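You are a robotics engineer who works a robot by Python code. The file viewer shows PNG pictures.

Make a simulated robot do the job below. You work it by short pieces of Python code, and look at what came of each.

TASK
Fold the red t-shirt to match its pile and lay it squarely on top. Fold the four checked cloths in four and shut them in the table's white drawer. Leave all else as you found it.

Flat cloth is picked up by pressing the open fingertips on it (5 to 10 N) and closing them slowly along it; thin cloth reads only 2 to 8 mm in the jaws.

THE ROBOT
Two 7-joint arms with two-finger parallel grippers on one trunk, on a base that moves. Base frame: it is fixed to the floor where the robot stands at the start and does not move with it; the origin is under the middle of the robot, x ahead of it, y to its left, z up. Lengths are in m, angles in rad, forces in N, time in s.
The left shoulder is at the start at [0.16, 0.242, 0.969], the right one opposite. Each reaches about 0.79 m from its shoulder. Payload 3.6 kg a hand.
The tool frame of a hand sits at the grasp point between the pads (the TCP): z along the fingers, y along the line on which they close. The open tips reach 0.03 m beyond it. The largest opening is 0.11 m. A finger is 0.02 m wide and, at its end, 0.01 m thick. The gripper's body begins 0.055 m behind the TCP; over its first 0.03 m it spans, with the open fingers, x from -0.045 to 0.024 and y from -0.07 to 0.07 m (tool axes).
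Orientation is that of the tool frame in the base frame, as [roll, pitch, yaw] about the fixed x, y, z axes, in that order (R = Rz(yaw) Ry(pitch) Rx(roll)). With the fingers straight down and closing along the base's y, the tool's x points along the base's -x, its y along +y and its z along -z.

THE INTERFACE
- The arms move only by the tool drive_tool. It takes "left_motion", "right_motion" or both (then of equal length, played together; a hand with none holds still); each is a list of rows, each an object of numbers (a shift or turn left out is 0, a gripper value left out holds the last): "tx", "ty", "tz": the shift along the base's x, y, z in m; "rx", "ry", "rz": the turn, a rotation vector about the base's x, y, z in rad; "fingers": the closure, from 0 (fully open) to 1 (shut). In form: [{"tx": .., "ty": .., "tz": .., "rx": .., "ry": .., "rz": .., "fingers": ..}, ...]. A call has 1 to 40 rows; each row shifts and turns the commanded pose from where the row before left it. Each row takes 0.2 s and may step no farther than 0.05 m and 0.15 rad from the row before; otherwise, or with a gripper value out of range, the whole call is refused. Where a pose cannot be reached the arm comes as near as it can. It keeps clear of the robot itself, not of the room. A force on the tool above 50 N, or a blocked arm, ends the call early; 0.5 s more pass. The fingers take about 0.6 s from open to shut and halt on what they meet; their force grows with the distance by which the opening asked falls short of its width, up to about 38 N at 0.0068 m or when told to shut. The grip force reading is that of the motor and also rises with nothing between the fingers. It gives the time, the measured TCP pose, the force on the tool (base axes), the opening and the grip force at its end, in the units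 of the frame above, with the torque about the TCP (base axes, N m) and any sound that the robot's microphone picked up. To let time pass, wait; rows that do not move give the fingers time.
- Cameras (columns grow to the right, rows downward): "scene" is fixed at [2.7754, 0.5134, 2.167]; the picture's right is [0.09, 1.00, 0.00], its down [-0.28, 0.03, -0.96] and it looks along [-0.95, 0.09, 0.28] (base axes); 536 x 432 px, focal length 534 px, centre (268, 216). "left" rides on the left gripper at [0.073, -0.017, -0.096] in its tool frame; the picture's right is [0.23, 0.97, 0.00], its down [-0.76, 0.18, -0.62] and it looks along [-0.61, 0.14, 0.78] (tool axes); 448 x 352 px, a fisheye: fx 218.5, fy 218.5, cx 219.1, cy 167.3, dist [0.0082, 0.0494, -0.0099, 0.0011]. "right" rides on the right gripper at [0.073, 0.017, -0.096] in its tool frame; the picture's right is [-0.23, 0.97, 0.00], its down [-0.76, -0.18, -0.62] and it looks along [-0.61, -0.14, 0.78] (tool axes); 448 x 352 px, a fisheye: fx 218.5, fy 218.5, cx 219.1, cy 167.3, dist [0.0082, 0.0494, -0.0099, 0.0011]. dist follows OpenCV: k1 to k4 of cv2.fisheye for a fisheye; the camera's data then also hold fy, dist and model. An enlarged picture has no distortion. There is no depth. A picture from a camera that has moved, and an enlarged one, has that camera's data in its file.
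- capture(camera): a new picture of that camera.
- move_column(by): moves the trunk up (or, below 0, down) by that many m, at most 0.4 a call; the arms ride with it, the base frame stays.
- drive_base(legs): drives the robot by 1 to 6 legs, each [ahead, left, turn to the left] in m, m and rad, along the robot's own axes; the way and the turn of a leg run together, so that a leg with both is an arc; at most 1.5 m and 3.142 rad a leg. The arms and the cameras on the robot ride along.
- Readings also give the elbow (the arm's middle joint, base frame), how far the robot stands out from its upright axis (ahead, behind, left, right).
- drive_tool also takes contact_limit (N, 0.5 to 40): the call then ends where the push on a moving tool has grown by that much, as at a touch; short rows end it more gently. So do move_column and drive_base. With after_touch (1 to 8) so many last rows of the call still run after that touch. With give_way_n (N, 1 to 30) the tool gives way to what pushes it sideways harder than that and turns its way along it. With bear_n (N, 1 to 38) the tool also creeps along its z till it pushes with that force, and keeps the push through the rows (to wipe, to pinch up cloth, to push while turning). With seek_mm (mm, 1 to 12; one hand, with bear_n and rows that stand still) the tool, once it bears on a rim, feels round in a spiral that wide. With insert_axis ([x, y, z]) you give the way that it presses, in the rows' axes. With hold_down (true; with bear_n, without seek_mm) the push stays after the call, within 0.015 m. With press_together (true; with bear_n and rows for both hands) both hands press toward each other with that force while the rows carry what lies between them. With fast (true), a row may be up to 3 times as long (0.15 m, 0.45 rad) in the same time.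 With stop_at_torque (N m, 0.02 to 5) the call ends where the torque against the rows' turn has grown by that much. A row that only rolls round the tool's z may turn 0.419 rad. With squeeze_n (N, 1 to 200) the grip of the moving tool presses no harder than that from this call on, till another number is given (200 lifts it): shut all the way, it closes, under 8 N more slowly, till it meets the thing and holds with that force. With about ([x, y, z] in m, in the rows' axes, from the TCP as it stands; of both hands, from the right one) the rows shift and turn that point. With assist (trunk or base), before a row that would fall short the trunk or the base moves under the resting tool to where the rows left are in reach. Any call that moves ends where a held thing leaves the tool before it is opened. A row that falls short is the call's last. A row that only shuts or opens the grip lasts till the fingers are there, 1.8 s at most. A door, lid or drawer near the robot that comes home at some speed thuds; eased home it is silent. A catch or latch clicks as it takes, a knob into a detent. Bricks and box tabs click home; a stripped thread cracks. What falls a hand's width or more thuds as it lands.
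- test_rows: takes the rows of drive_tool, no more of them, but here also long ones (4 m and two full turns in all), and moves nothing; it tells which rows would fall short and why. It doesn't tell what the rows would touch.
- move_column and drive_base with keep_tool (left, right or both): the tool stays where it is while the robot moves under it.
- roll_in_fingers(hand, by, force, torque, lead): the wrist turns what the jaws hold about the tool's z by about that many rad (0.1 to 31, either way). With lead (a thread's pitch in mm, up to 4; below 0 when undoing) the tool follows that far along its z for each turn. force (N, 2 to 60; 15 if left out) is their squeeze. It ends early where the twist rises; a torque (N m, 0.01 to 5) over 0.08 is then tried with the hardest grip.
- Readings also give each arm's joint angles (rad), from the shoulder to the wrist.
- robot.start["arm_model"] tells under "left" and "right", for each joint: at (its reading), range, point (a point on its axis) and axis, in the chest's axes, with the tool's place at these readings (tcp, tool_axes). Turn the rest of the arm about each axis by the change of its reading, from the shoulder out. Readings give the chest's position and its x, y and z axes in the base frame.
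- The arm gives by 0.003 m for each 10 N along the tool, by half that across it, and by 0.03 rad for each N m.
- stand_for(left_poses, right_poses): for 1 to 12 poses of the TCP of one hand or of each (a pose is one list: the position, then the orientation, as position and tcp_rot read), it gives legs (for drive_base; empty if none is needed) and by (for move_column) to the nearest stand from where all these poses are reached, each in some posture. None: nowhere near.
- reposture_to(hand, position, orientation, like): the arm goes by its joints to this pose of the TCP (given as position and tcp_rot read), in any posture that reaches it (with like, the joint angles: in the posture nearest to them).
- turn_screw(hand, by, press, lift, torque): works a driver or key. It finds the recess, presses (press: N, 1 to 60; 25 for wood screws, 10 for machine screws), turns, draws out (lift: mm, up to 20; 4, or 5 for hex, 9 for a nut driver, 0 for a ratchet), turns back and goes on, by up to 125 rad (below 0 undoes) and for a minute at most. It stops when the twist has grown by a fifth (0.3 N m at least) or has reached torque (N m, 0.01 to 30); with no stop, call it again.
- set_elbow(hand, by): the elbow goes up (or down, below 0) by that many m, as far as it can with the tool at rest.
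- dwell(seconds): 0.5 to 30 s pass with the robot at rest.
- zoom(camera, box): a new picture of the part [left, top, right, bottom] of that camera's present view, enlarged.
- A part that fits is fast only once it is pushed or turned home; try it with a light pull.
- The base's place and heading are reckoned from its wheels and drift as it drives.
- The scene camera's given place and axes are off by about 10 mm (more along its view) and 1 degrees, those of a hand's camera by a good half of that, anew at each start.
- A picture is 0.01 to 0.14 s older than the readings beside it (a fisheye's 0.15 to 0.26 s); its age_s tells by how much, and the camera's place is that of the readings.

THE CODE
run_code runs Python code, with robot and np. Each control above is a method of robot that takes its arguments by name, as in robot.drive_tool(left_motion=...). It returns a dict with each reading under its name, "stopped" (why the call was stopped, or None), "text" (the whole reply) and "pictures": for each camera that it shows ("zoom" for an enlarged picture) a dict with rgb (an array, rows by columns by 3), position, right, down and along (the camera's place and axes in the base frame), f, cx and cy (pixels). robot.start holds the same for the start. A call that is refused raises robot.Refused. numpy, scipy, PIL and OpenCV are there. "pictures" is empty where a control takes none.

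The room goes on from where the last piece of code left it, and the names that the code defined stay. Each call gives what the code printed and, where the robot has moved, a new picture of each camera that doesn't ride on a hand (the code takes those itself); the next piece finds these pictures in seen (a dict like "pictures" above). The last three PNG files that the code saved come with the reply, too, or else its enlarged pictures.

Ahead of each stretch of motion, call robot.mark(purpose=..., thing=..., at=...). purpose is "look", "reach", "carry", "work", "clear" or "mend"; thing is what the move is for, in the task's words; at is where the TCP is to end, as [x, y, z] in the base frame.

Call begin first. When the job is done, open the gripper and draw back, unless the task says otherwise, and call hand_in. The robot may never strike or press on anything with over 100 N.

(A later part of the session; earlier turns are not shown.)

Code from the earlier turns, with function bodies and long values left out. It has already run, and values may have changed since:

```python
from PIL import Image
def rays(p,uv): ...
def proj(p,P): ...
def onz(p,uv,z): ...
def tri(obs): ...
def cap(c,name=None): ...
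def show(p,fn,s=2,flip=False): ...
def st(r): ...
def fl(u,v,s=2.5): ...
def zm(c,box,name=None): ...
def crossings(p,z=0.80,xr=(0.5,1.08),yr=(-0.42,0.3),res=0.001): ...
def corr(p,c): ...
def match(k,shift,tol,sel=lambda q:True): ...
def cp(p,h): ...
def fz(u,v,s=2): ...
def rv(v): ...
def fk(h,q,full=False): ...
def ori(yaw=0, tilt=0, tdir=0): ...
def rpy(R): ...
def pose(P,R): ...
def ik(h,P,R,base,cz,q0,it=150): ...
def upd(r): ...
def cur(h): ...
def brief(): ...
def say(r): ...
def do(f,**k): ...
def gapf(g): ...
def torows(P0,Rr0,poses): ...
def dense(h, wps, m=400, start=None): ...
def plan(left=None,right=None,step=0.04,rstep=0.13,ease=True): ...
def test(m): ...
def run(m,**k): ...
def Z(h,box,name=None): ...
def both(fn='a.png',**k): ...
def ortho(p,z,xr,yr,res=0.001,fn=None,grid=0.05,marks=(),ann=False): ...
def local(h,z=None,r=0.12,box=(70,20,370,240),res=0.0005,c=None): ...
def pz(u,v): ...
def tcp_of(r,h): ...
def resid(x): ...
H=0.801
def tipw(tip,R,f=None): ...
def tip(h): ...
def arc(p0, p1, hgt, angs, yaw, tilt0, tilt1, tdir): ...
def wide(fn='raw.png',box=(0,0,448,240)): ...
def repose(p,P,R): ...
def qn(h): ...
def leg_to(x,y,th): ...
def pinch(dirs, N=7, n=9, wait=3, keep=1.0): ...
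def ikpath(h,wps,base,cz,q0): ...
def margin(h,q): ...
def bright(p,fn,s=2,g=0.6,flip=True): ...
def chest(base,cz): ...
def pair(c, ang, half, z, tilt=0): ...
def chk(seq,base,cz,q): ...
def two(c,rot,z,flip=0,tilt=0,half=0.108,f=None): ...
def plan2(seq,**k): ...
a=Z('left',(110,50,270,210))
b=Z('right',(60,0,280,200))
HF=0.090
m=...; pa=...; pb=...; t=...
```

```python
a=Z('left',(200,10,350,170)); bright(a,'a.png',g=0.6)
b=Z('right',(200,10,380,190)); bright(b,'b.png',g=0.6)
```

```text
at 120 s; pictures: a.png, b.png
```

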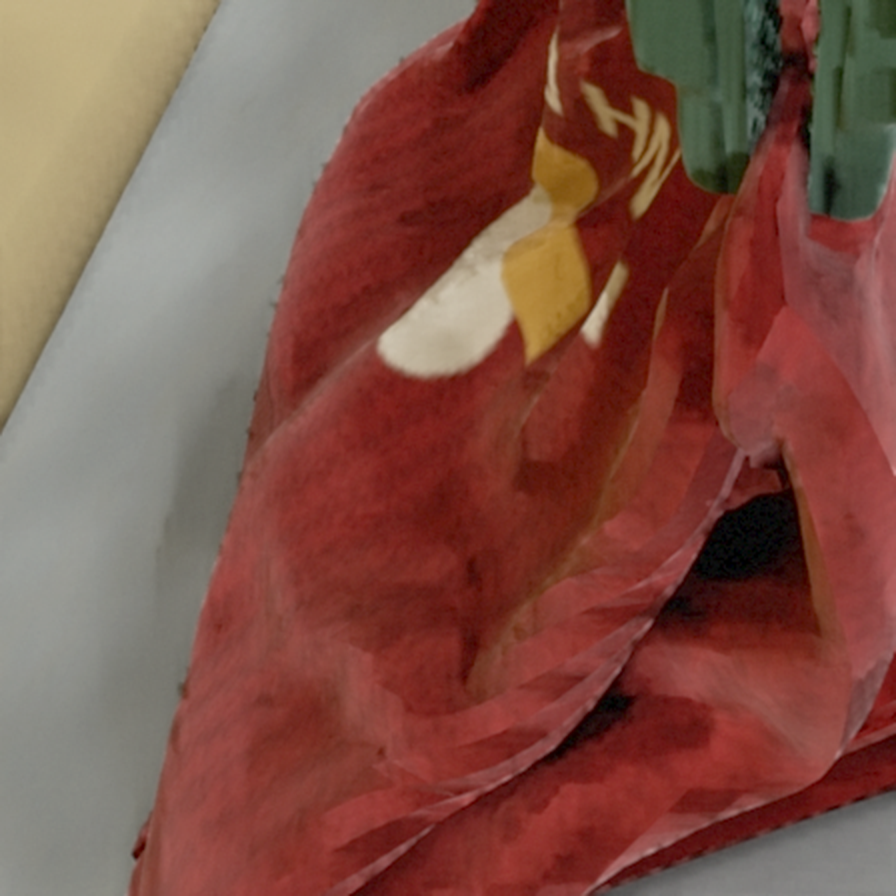

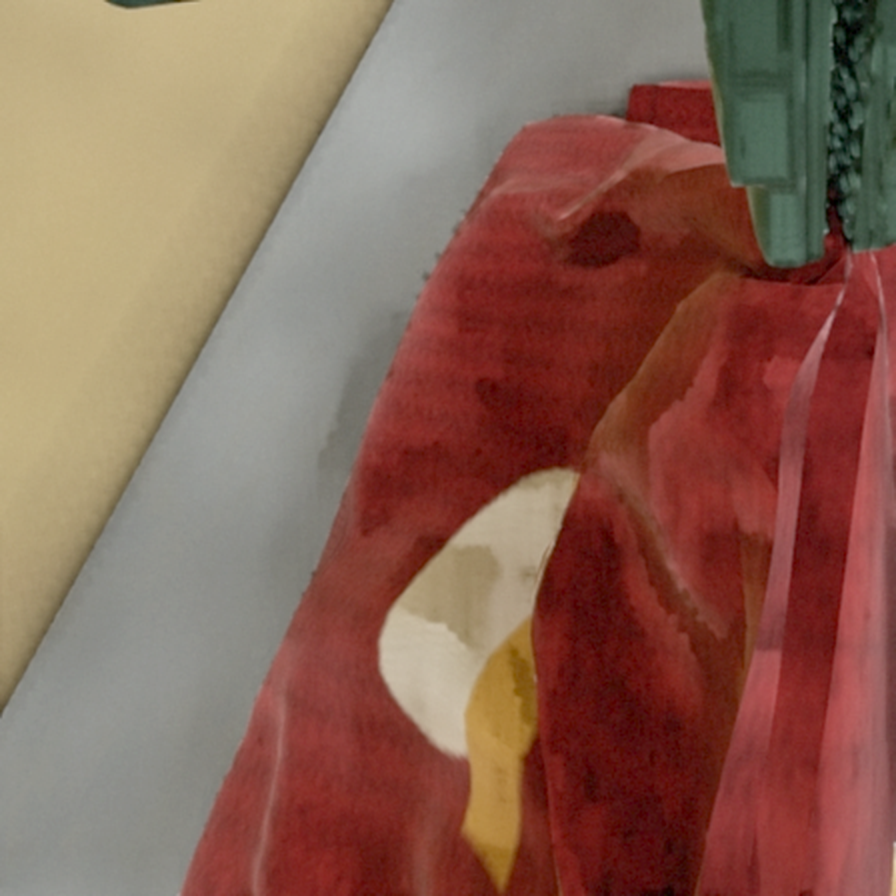

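```python
def trio(pa,xa,pb,xb,z): return tri([(pa,proj(pa,[*xa,z])[0]),(pb,proj(pb,[*xb,z])[0])])
print(pa['position'],pb['position'])
print('dome top',trio(pa,(1.038,1.192),pb,(1.038,1.248),0.835))
print('far left corner',trio(pa,(1.065,1.36),pb,(1.068,1.392),0.835))
print('far right corner',trio(pa,(1.085,1.05),pb,(1.075,1.05),0.835))
u=proj(cp(cap('left'),'left'),[1.02,1.35,0.84])[0]; print(u)
a=Z('left',(u[0]-40,max(0,u[1]-40),u[0]+40,u[1]+40)); bright(a,'a.png',g=0.6)
```

```text
[0.79129859 1.38845217 1.04842903] [0.76548012 1.15443771 1.06449278]
dome top (array([0.9888, 1.231 , 0.877 ]), [0.0004, 0.0004])
far left corner (array([1.0313, 1.3635, 0.862 ]), [0.0006, 0.0006])
far right corner (array([1.0858, 1.047 , 0.8307]), [0.003, 0.003])
[305.88901372  -4.86744407]
at 120 s; pictures: a.png
```

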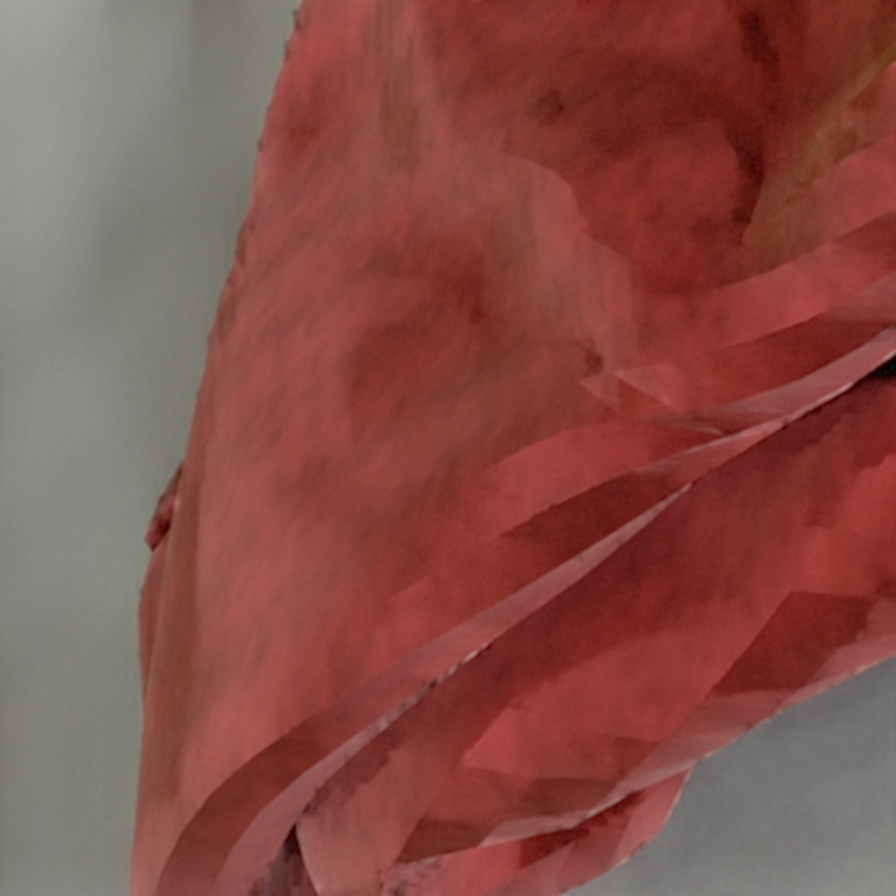

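```python
a=Z('left',(240,0,370,10)); bright(a,'a.png',g=0.6)
b=Z('right',(300,0,440,10)); bright(b,'b.png',g=0.6)
```

```text
at 120 s; pictures: a.png, b.png
```

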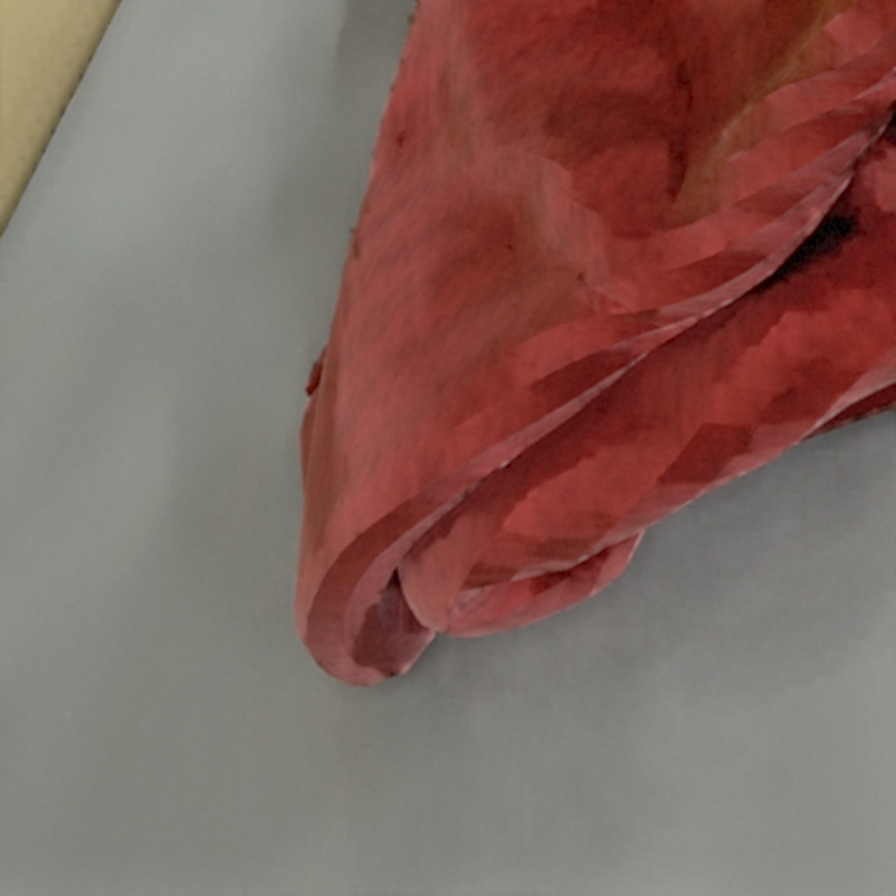

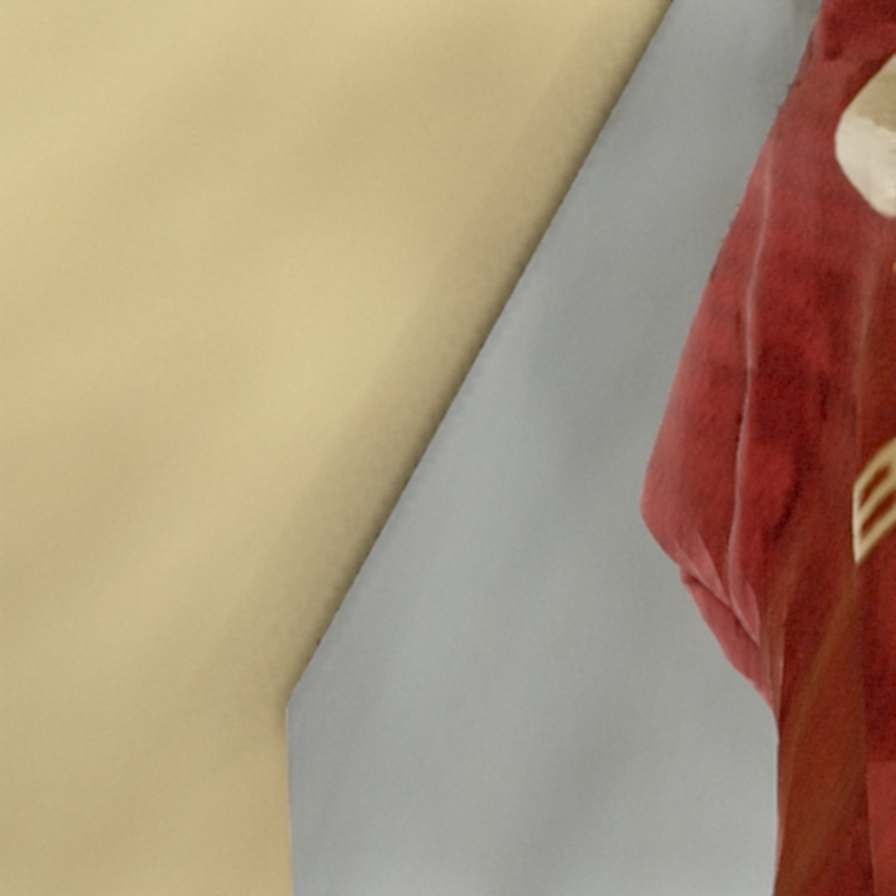

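```python
robot.mark(purpose='mend',thing='folded red t-shirt: collar end rolled under',at=[1.06,1.29,1.27])
m=plan2([two((0.91,1.204),92,H+0.24,0.62,33,HF),two((1.01,1.202),92,H+0.37,0.5,43,HF),two((1.085,1.202),92,H+0.45,0.5,52,HF)],step=0.035)
t=test(m)
if 'every row' in t['text']:
    run(m); brief()
    pa,pb=wide()
    for h,fn in(('left','a.png'),('right','b.png')):
        u=proj(cp(cap(h),h),[1.08,1.22,0.92])[0]; print(u)
        bright(Z(h,(max(0,u[0]-75),max(0,u[1]-75),u[0]+75,max(10,u[1]+75))),fn,g=0.7)
```

```text
13 rows: every row is in reach
left joints allow a turn about the tool's z of: [2.618, -3.316] | right joints allow a turn about the tool's z of: [4.363, -1.92]
left [1.0586 1.2919 1.2689] z [ 0.79  0.03 -0.62] yaw -88.6 F [1.9, -1.3, -1.4] gap 0.0069 grip 12.0 q [ 2.    0.11 -1.55  0.88  1.5  -1.41 -0.29] el [0.69 1.47 1.32]
right [1.0655 1.1122 1.2691] z [ 0.79  0.03 -0.62] yaw -87.8 F [-0.3, 0.5, -1.0] gap 0.0035 grip 38.0 q [ 2.12  0.22 -1.83  0.96 -2.09  1.18 -1.06] el [0.68 0.94 1.34]
t 123.6 base [0.3355, 1.2177, 0.006] chest [0.3773, 1.2194, 1.2222] stopped None
[59.84471837 89.37628804]
[53.08485035 56.08707714]
at 125 s; pictures: scene, raw.png, a.png, b.png
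```

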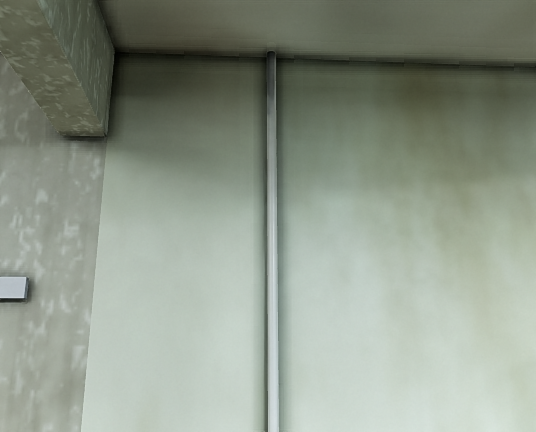

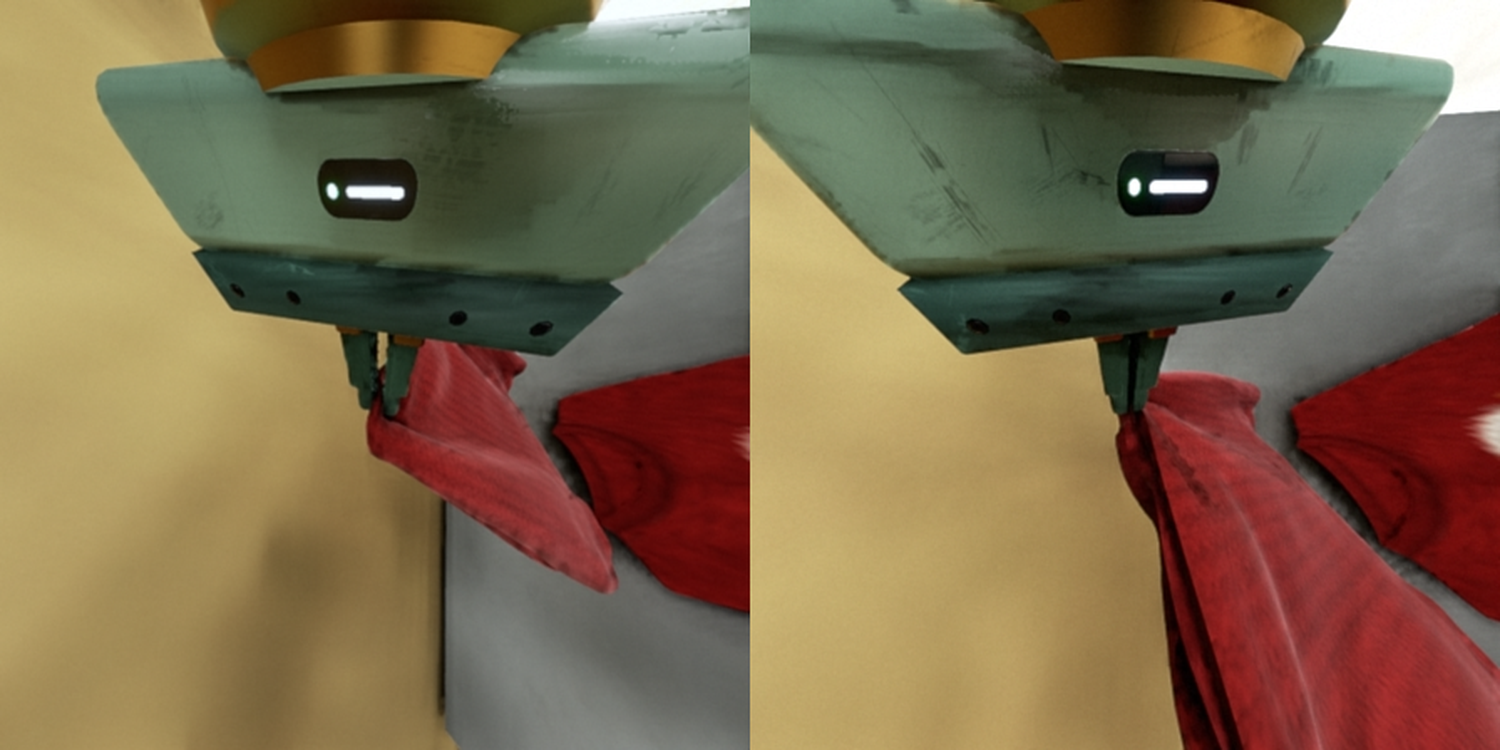

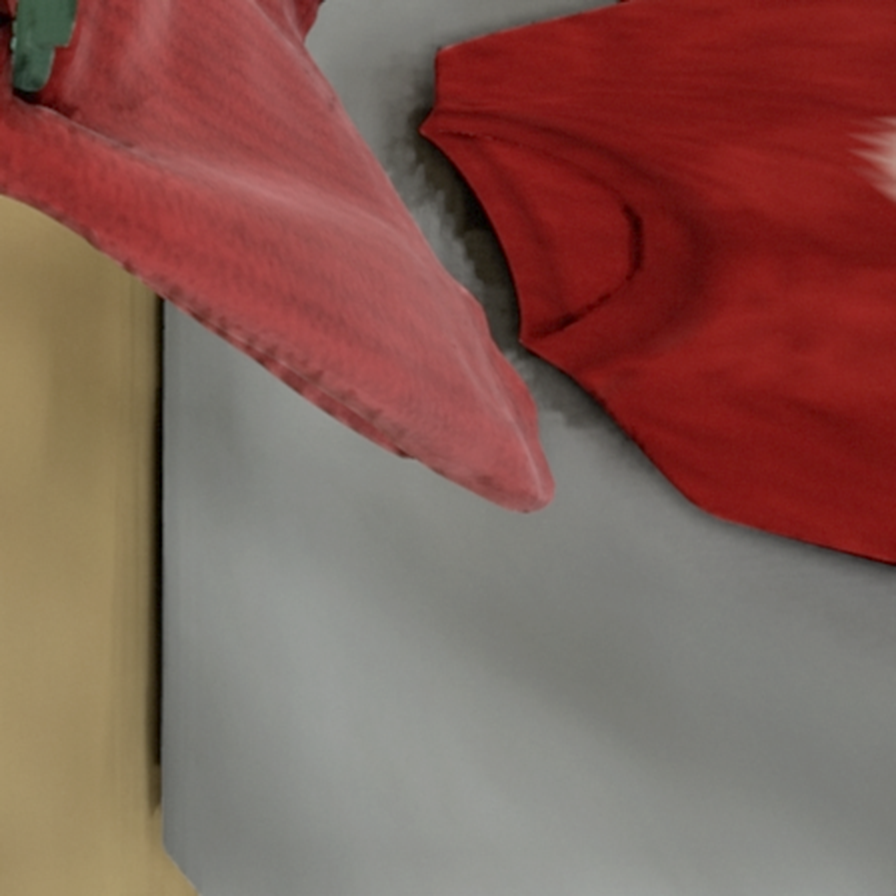

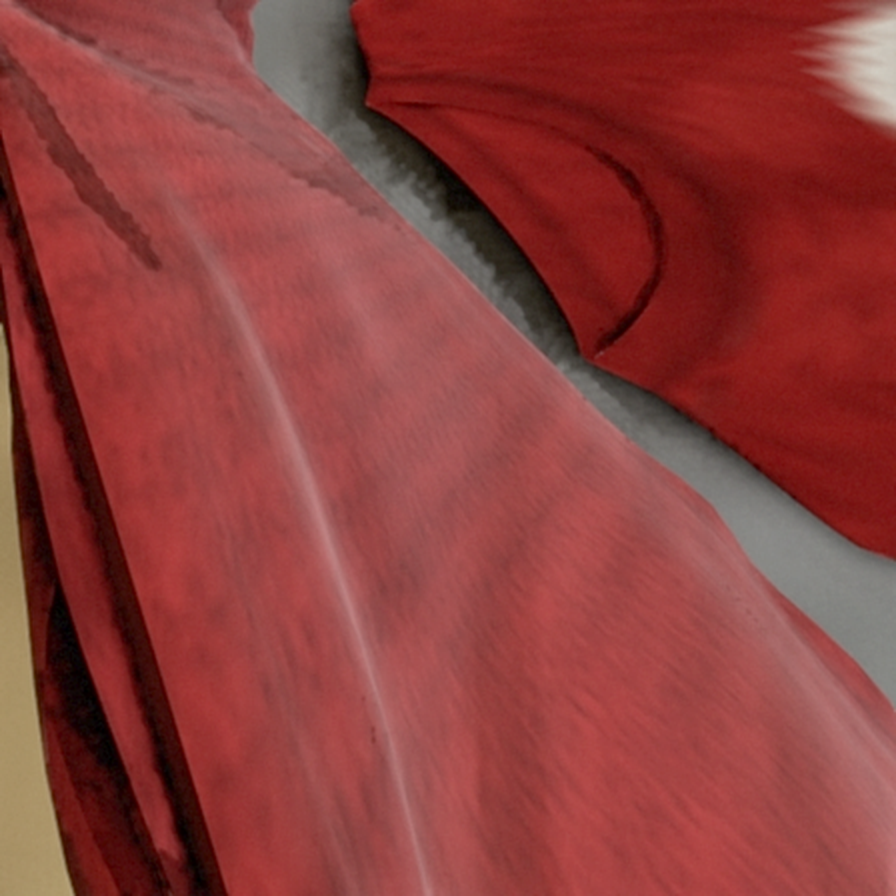

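```python
def fw(u,v,s=750): return (448-(u+0.5)*448/s-0.5,448-(v+0.5)*448/s-0.5)
print(pa['position'],pb['position'])
print('right low corner',tri([(pa,fw(524,365)),(pb,fw(508,392))]))
print('pile R neck',tri([(pa,fw(555,428)),(pb,fw(547,447))]),'pile R shoulder',tri([(pa,fw(560,399)),(pb,fw(541,409))]),'L neck',tri([(pa,fw(608,531)),(pb,fw(628,543))]))
for z in(0.86,0.9,0.94): print(z,onz(pa,fw(612,590),z).round(3),onz(pa,fw(524,365),z).round(3))
a=Z('left',(60,120,200,230)); bright(a,'a.png',g=0.7)
b=Z('right',(0,0,140,10)); bright(b,'b.png',g=0.7)
a1=ortho(pa,0.83,(0.8,1.2),(0.98,1.48),0.0007,None,0.05,ann=True); a2=ortho(pb,0.83,(0.8,1.2),(0.98,1.48),0.0007,None,0.05,ann=True)
Image.fromarray(np.hstack([a1,a2])).save('c.png')
```

```text
[0.97504447 1.36101494 1.31641031] [1.00344276 1.17841737 1.34231065]
right low corner (array([1.0407, 1.0701, 0.9678]), [0.0025, 0.0025])
pile R neck (array([1.051 , 1.1591, 0.8694]), [0.0009, 0.0009]) pile R shoulder (array([1.0237, 1.0967, 0.8635]), [0.0035, 0.0035]) L neck (array([1.0463, 1.3031, 0.8178]), [0.0022, 0.0022])
0.86 [[1.057 1.369 0.86 ]] [[1.064 0.981 0.86 ]]
0.9 [[1.049 1.369 0.9  ]] [[1.056 1.014 0.9  ]]
0.94 [[1.042 1.368 0.94 ]] [[1.049 1.047 0.94 ]]
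at 126 s; pictures: a.png, b.png, c.png
```

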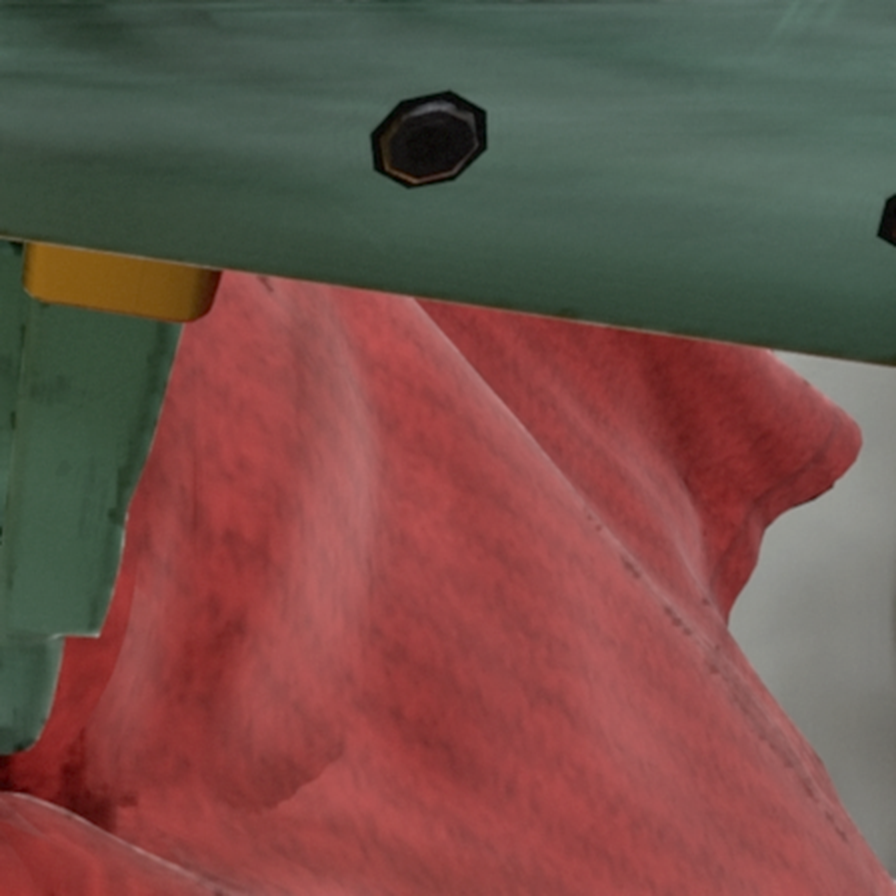

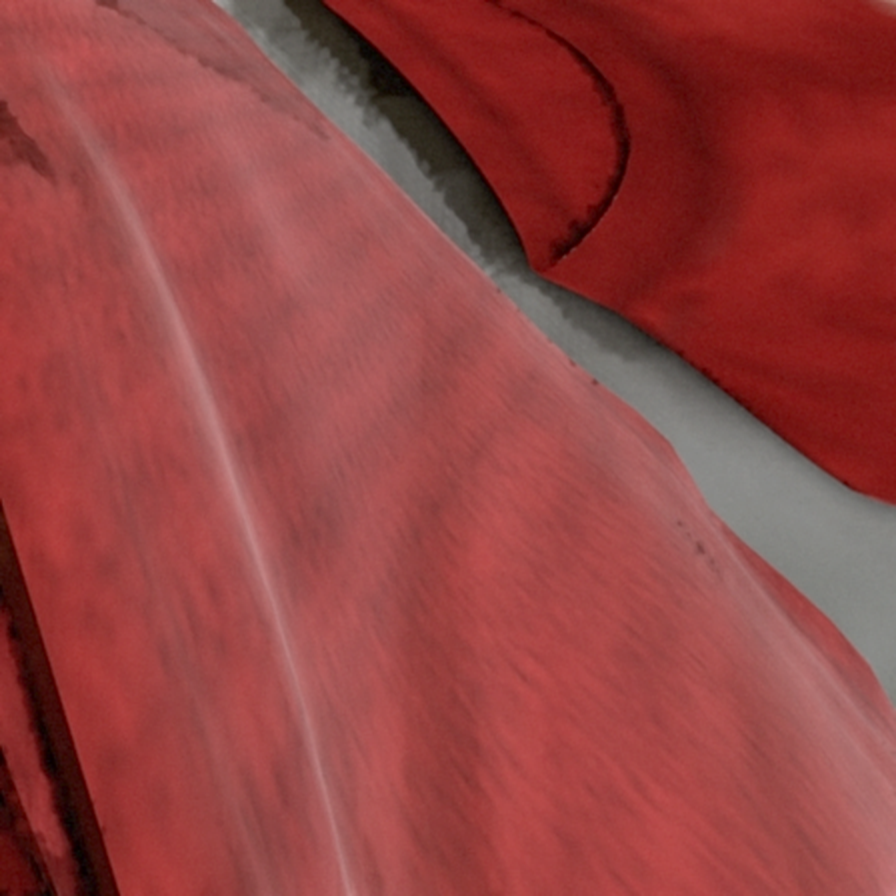

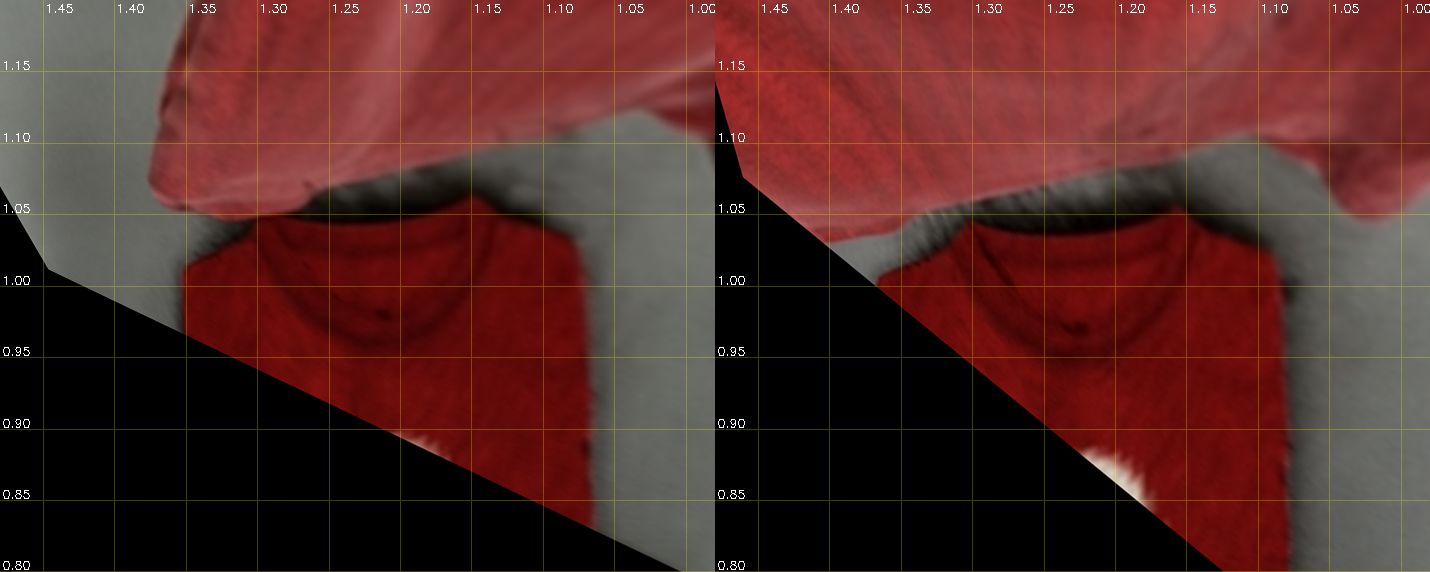

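```python
m1=plan2([two((1.12,1.202),92,1.20,0.5,56,HF),two((1.13,1.202),92,1.135,0.5,56,HF)],step=0.025)
t=test(m1)
if 'every row' in t['text']:
    run(m1); brief()
    m=plan2([two((1.045,1.202),92,1.118,0.5,50,HF),two((0.96,1.203),92,1.088,0.54,43,HF),two((0.88,1.204),92.5,1.033,0.65,35,HF),two((0.815,1.205),92.5,0.972,0.78,29,HF)],step=0.04)
    t=test(m)
    if 'every row' in t['text']:
        run(m); brief()
        pa,pb=wide()
        a1=ortho(pa,0.845,(0.6,1.15),(0.98,1.48),0.0007,None,0.05,ann=True); a2=ortho(pb,0.845,(0.6,1.15),(0.98,1.48),0.0007,None,0.05,ann=True)
        Image.fromarray((255*(np.hstack([a1,a2])/255.)**0.7).astype(np.uint8)).save('c.png')
        a=Z('left',(230,0,400,40)); bright(a,'a.png',g=0.6)
```

```text
7 rows: every row is in reach
left joints allow a turn about the tool's z of: [2.793, -4.014] | right joints allow a turn about the tool's z of: [4.189, -2.269]
left [1.1023 1.2917 1.1521] z [ 0.83  0.03 -0.56] yaw -87.2 F [2.1, -1.3, -1.1] gap 0.0069 grip 12.1 q [ 1.8   0.06 -1.67  0.78  1.23 -1.08 -0.26] el [0.71 1.45 1.25]
right [1.1077 1.1113 1.1512] z [ 0.83  0.03 -0.56] yaw -88.4 F [-0.5, 0.6, -0.1] gap 0.0035 grip 38.3 q [ 1.88  0.18 -1.87  0.88 -2.27  0.91 -0.82] el [0.71 0.95 1.27]
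t 127.9 base [0.3355, 1.2177, 0.006] chest [0.3774, 1.2193, 1.2217] stopped None
10 rows: every row is in reach
left joints allow a turn about the tool's z of: [3.142, -2.967] | right joints allow a turn about the tool's z of: [4.363, -2.793]
left [0.7966 1.2998 0.9988] z [ 0.45 -0.18 -0.87] yaw -112.8 F [1.4, -1.2, -0.6] gap 0.0067 grip 11.2 q [ 1.75  0.6  -1.83  2.13  1.39 -1.39  0.11] el [0.67 1.61 1.23]
right [0.8062 1.108  0.9995] z [ 0.43  0.23 -0.87] yaw -62.3 F [-0.1, 0.2, -0.5] gap 0.0034 grip 38.1 q [ 1.96  0.67 -2.07  2.13 -2.37  1.09 -0.67] el [0.65 0.81 1.28]
t 130.4 base [0.3355, 1.2177, 0.006] chest [0.3774, 1.2191, 1.2212] stopped None
at 131 s; pictures: scene, raw.png, c.png, a.png
```

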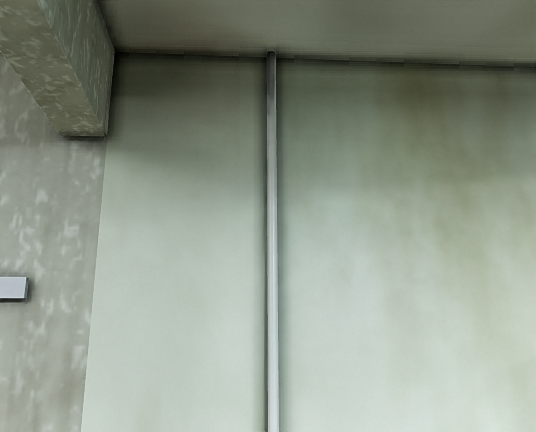

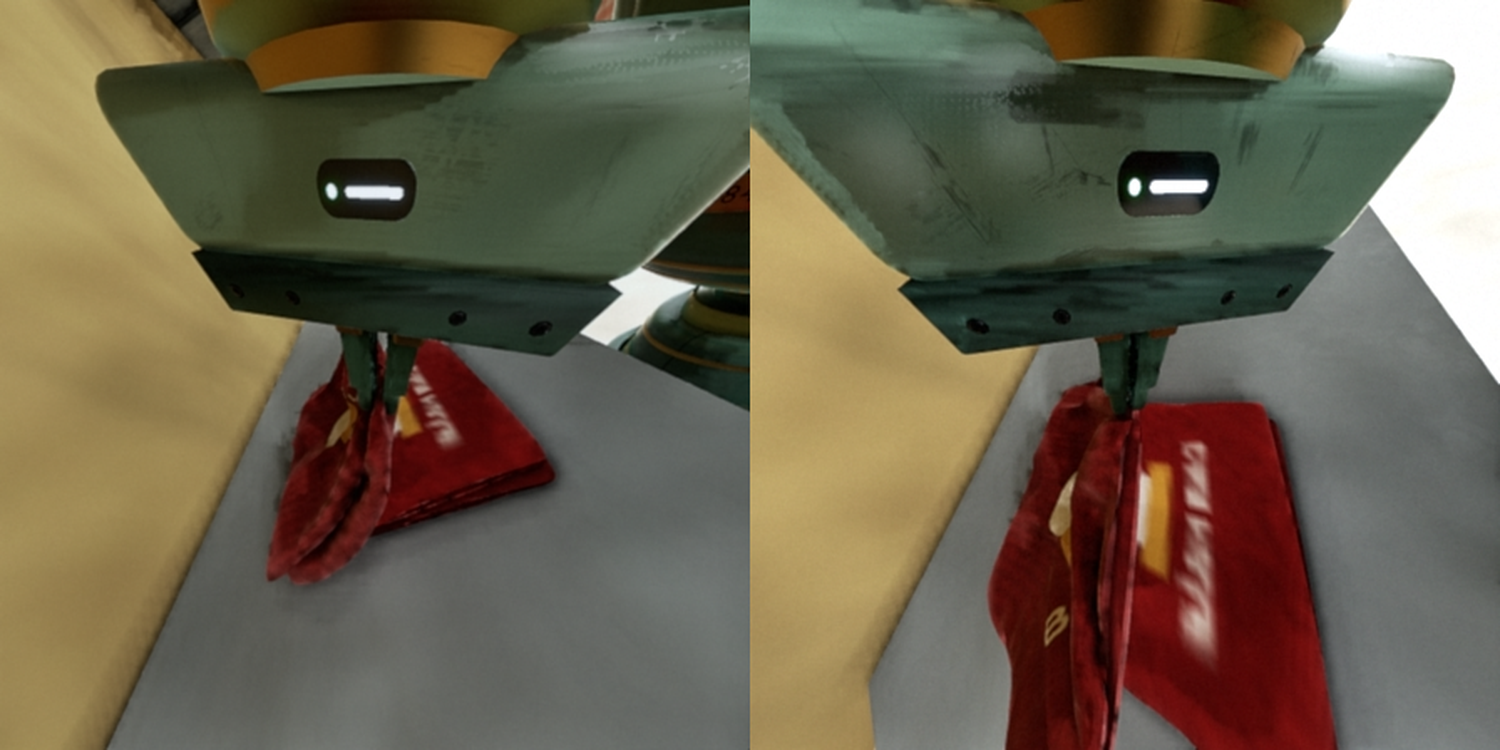

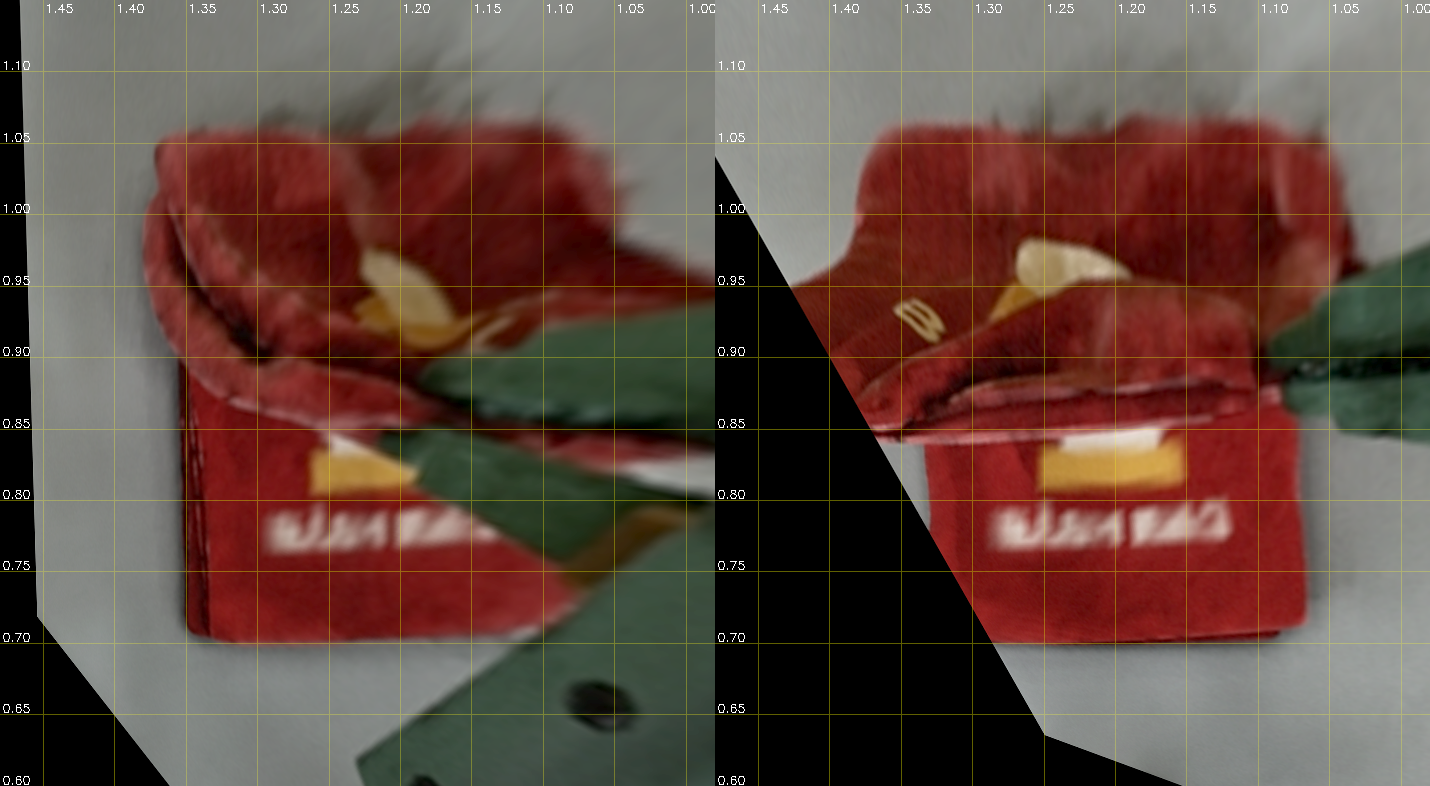

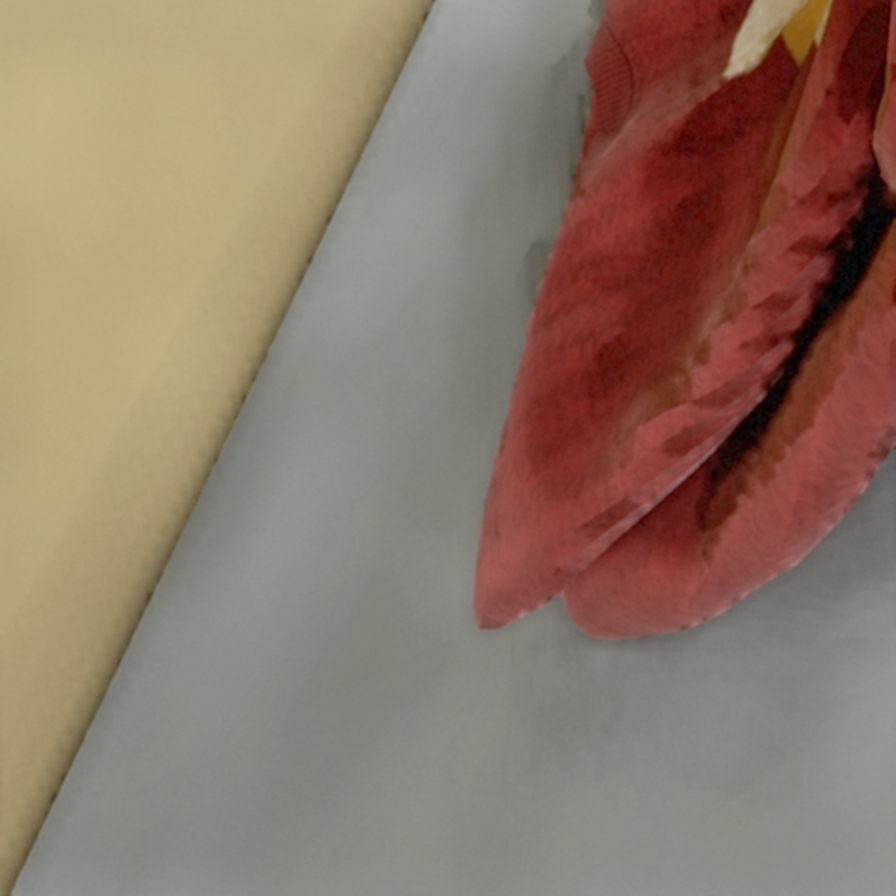

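```python
robot.mark(purpose='carry',thing='folded red t-shirt onto its pile',at=[0.725,1.30,0.89])
m=plan2([two((0.765,1.205),92.5,0.915,0.9,25,HF),two((0.732,1.204),92.5,0.866,1.0,22,HF)],step=0.025)
t=test(m)
def pileview(z=0.85,fn='c.png'):
    pa,pb=wide()
    a1=ortho(pa,z,(0.6,1.15),(0.98,1.48),0.0007,None,0.05,ann=True); a2=ortho(pb,z,(0.6,1.15),(0.98,1.48),0.0007,None,0.05,ann=True)
    Image.fromarray((255*(np.hstack([a1,a2])/255.)**0.7).astype(np.uint8)).save(fn); return pa,pb
if 'every row' in t['text']:
    run(m); brief(); pa,pb=pileview()
```

```text
7 rows: every row is in reach
left joints allow a turn about the tool's z of: [3.316, -3.316] | right joints allow a turn about the tool's z of: [4.712, -2.618]
left [0.7204 1.302  0.8938] z [ 0.28 -0.26 -0.93] yaw -132.5 F [1.2, -0.7, 0.4] gap 0.0067 grip 11.4 q [ 1.52  0.63 -1.95  2.18  1.17 -1.23 -0.2 ] el [0.66 1.62 1.17]
right [0.7285 1.1064 0.8939] z [ 0.24  0.27 -0.93] yaw -42.4 F [1.0, 0.0, 0.5] gap 0.0034 grip 38.4 q [ 1.78  0.65 -2.23  2.18 -2.49  0.92 -0.82] el [0.66 0.81 1.23]
t 133.1 base [0.3355, 1.2177, 0.006] chest [0.3771, 1.2193, 1.2219] stopped None
at 133 s; pictures: scene, raw.png, c.png
```

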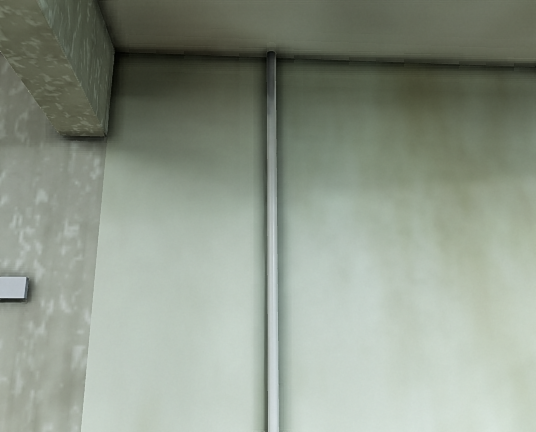

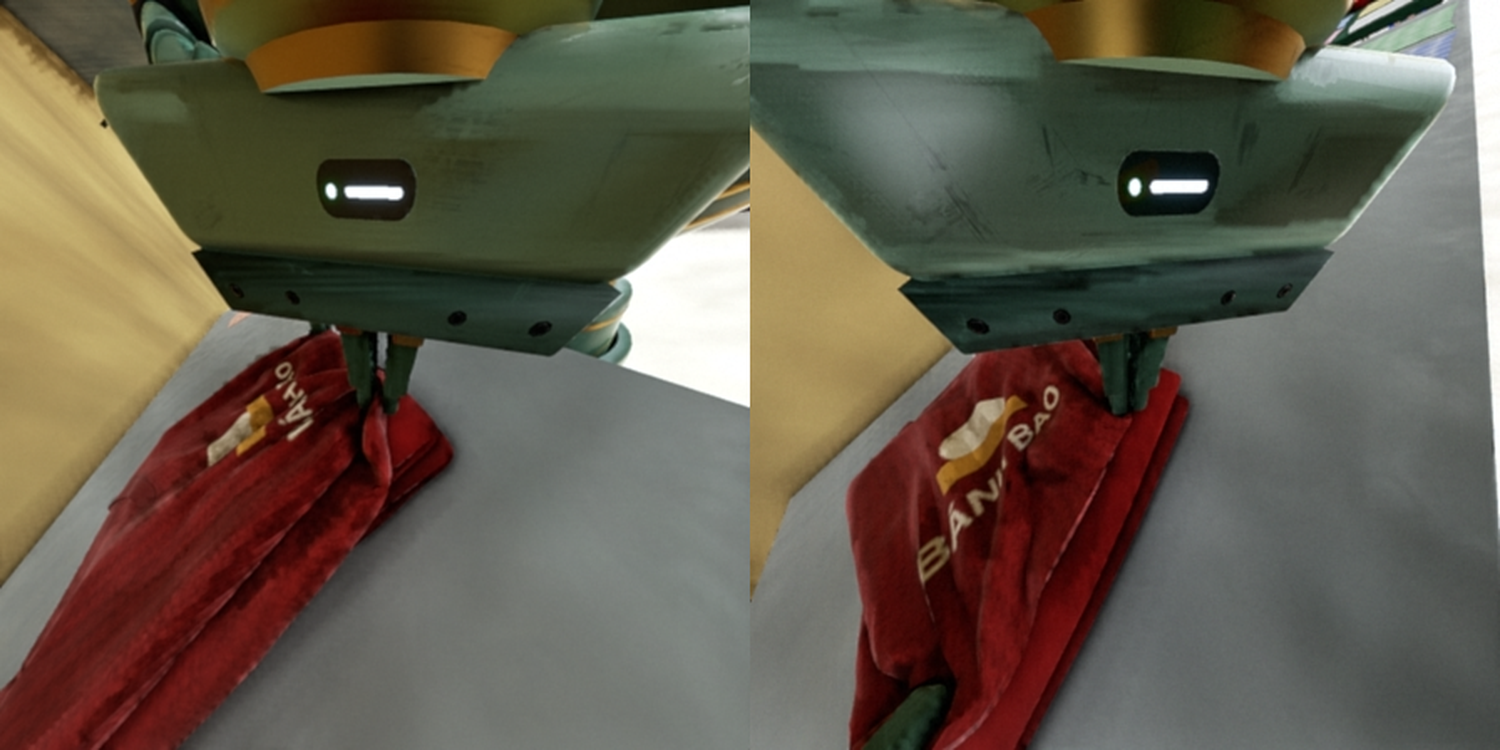

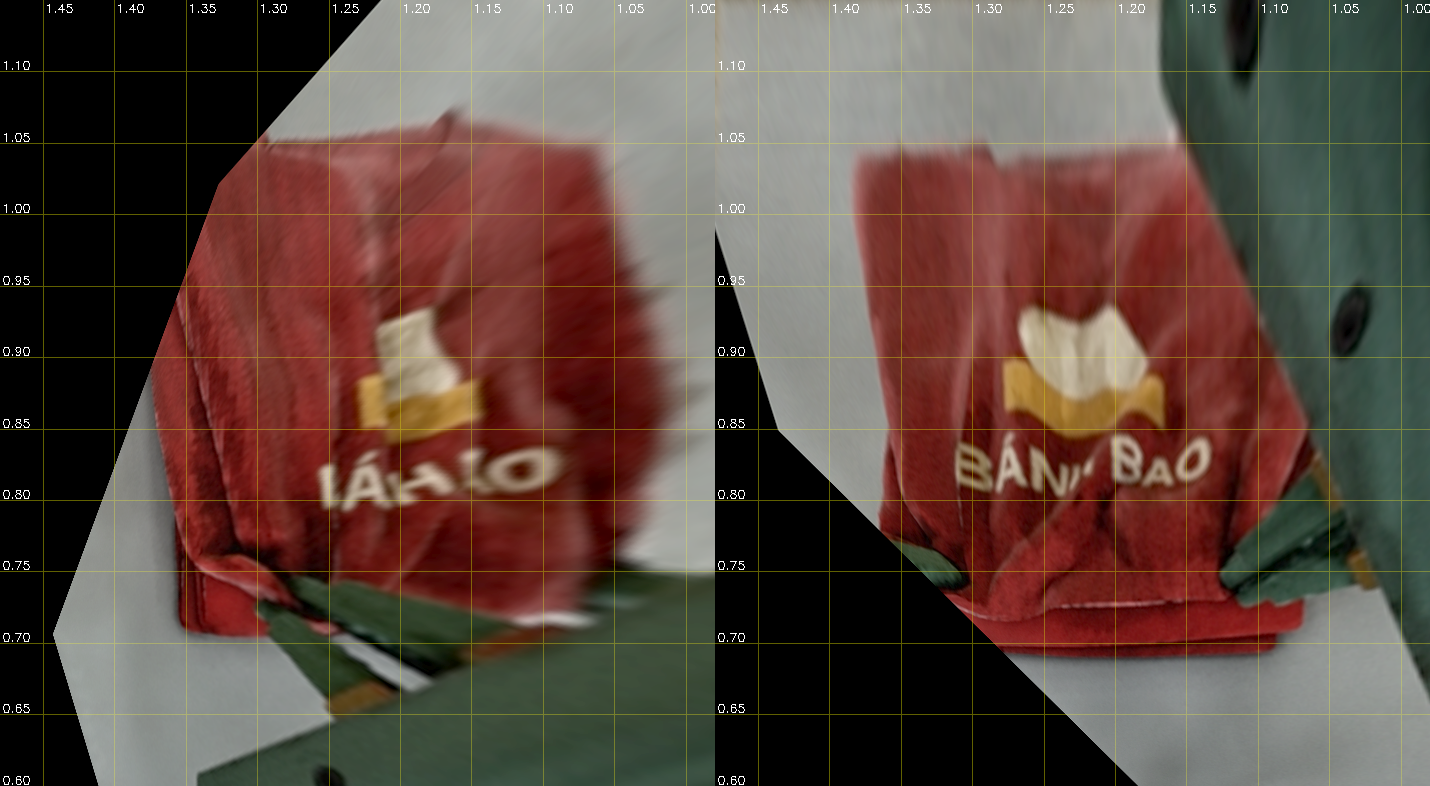

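```python
m=plan2([two((0.711,1.204),92.5,0.861,1.0,20,HF+0.002)],step=0.012)
t=test(m)
if 'every row' in t['text']:
    run(m); brief(); pileview(fn='b.png')
    robot.mark(purpose='clear',thing='red t-shirt',at=[0.66,1.35,0.93])
    g=gapf(0.04)
    m=plan2([two((0.708,1.204),92.5,0.862,1.0,16,HF+0.005,gapf(0.025)),two((0.692,1.204),92.5,0.856,1.0,5,HF+0.022,g),two((0.668,1.204),92.5,0.854,1.0,0,HF+0.05,g),two((0.655,1.204),92.5,0.92,1.0,0,HF+0.075,g)],step=0.015)
    t=test(m)
    if 'every row' in t['text']:
        run(m); brief(); pa,pb=pileview()
```

```text
3 rows: every row is in reach
left joints allow a turn about the tool's z of: [3.316, -3.316] | right joints allow a turn about the tool's z of: [4.538, -2.618]
left [0.6994 1.3023 0.8895] z [ 0.25 -0.23 -0.94] yaw -132.5 F [1.7, -1.2, 0.6] gap 0.0067 grip 11.4 q [ 1.52  0.61 -1.97  2.22  1.19 -1.29 -0.13] el [0.66 1.62 1.16]
right [0.7082 1.1039 0.8892] z [ 0.24  0.26 -0.94] yaw -42.3 F [1.3, 0.8, 1.6] gap 0.0035 grip 38.2 q [ 1.76  0.65 -2.24  2.24 -2.57  0.98 -0.77] el [0.66 0.81 1.22]
t 134.2 base [0.3355, 1.2177, 0.006] chest [0.3771, 1.2194, 1.2219] stopped None
11 rows: every row is in reach
left joints allow a turn about the tool's z of: [2.793, -3.316] | right joints allow a turn about the tool's z of: [4.887, -1.92]
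left [0.6474 1.3684 0.9494] z [-0.  0. -1.] yaw -132.4 F [0.2, -0.4, -0.2] gap 0.0403 grip 0.0 q [ 1.81  0.69 -2.03  2.37  1.79 -1.47 -0.2 ] el [0.65 1.64 1.24]
right [0.6616 1.0392 0.9496] z [-0. -0. -1.] yaw -42.4 F [0.1, 0.0, -0.5] gap 0.0403 grip 0.1 q [ 1.99  0.74 -2.23  2.36 -2.1   1.3  -1.17] el [0.64 0.78 1.28]
t 137.0 base [0.3355, 1.2177, 0.006] chest [0.3768, 1.2196, 1.2225] stopped None
at 137 s; pictures: scene, b.png, raw.png, c.png
```

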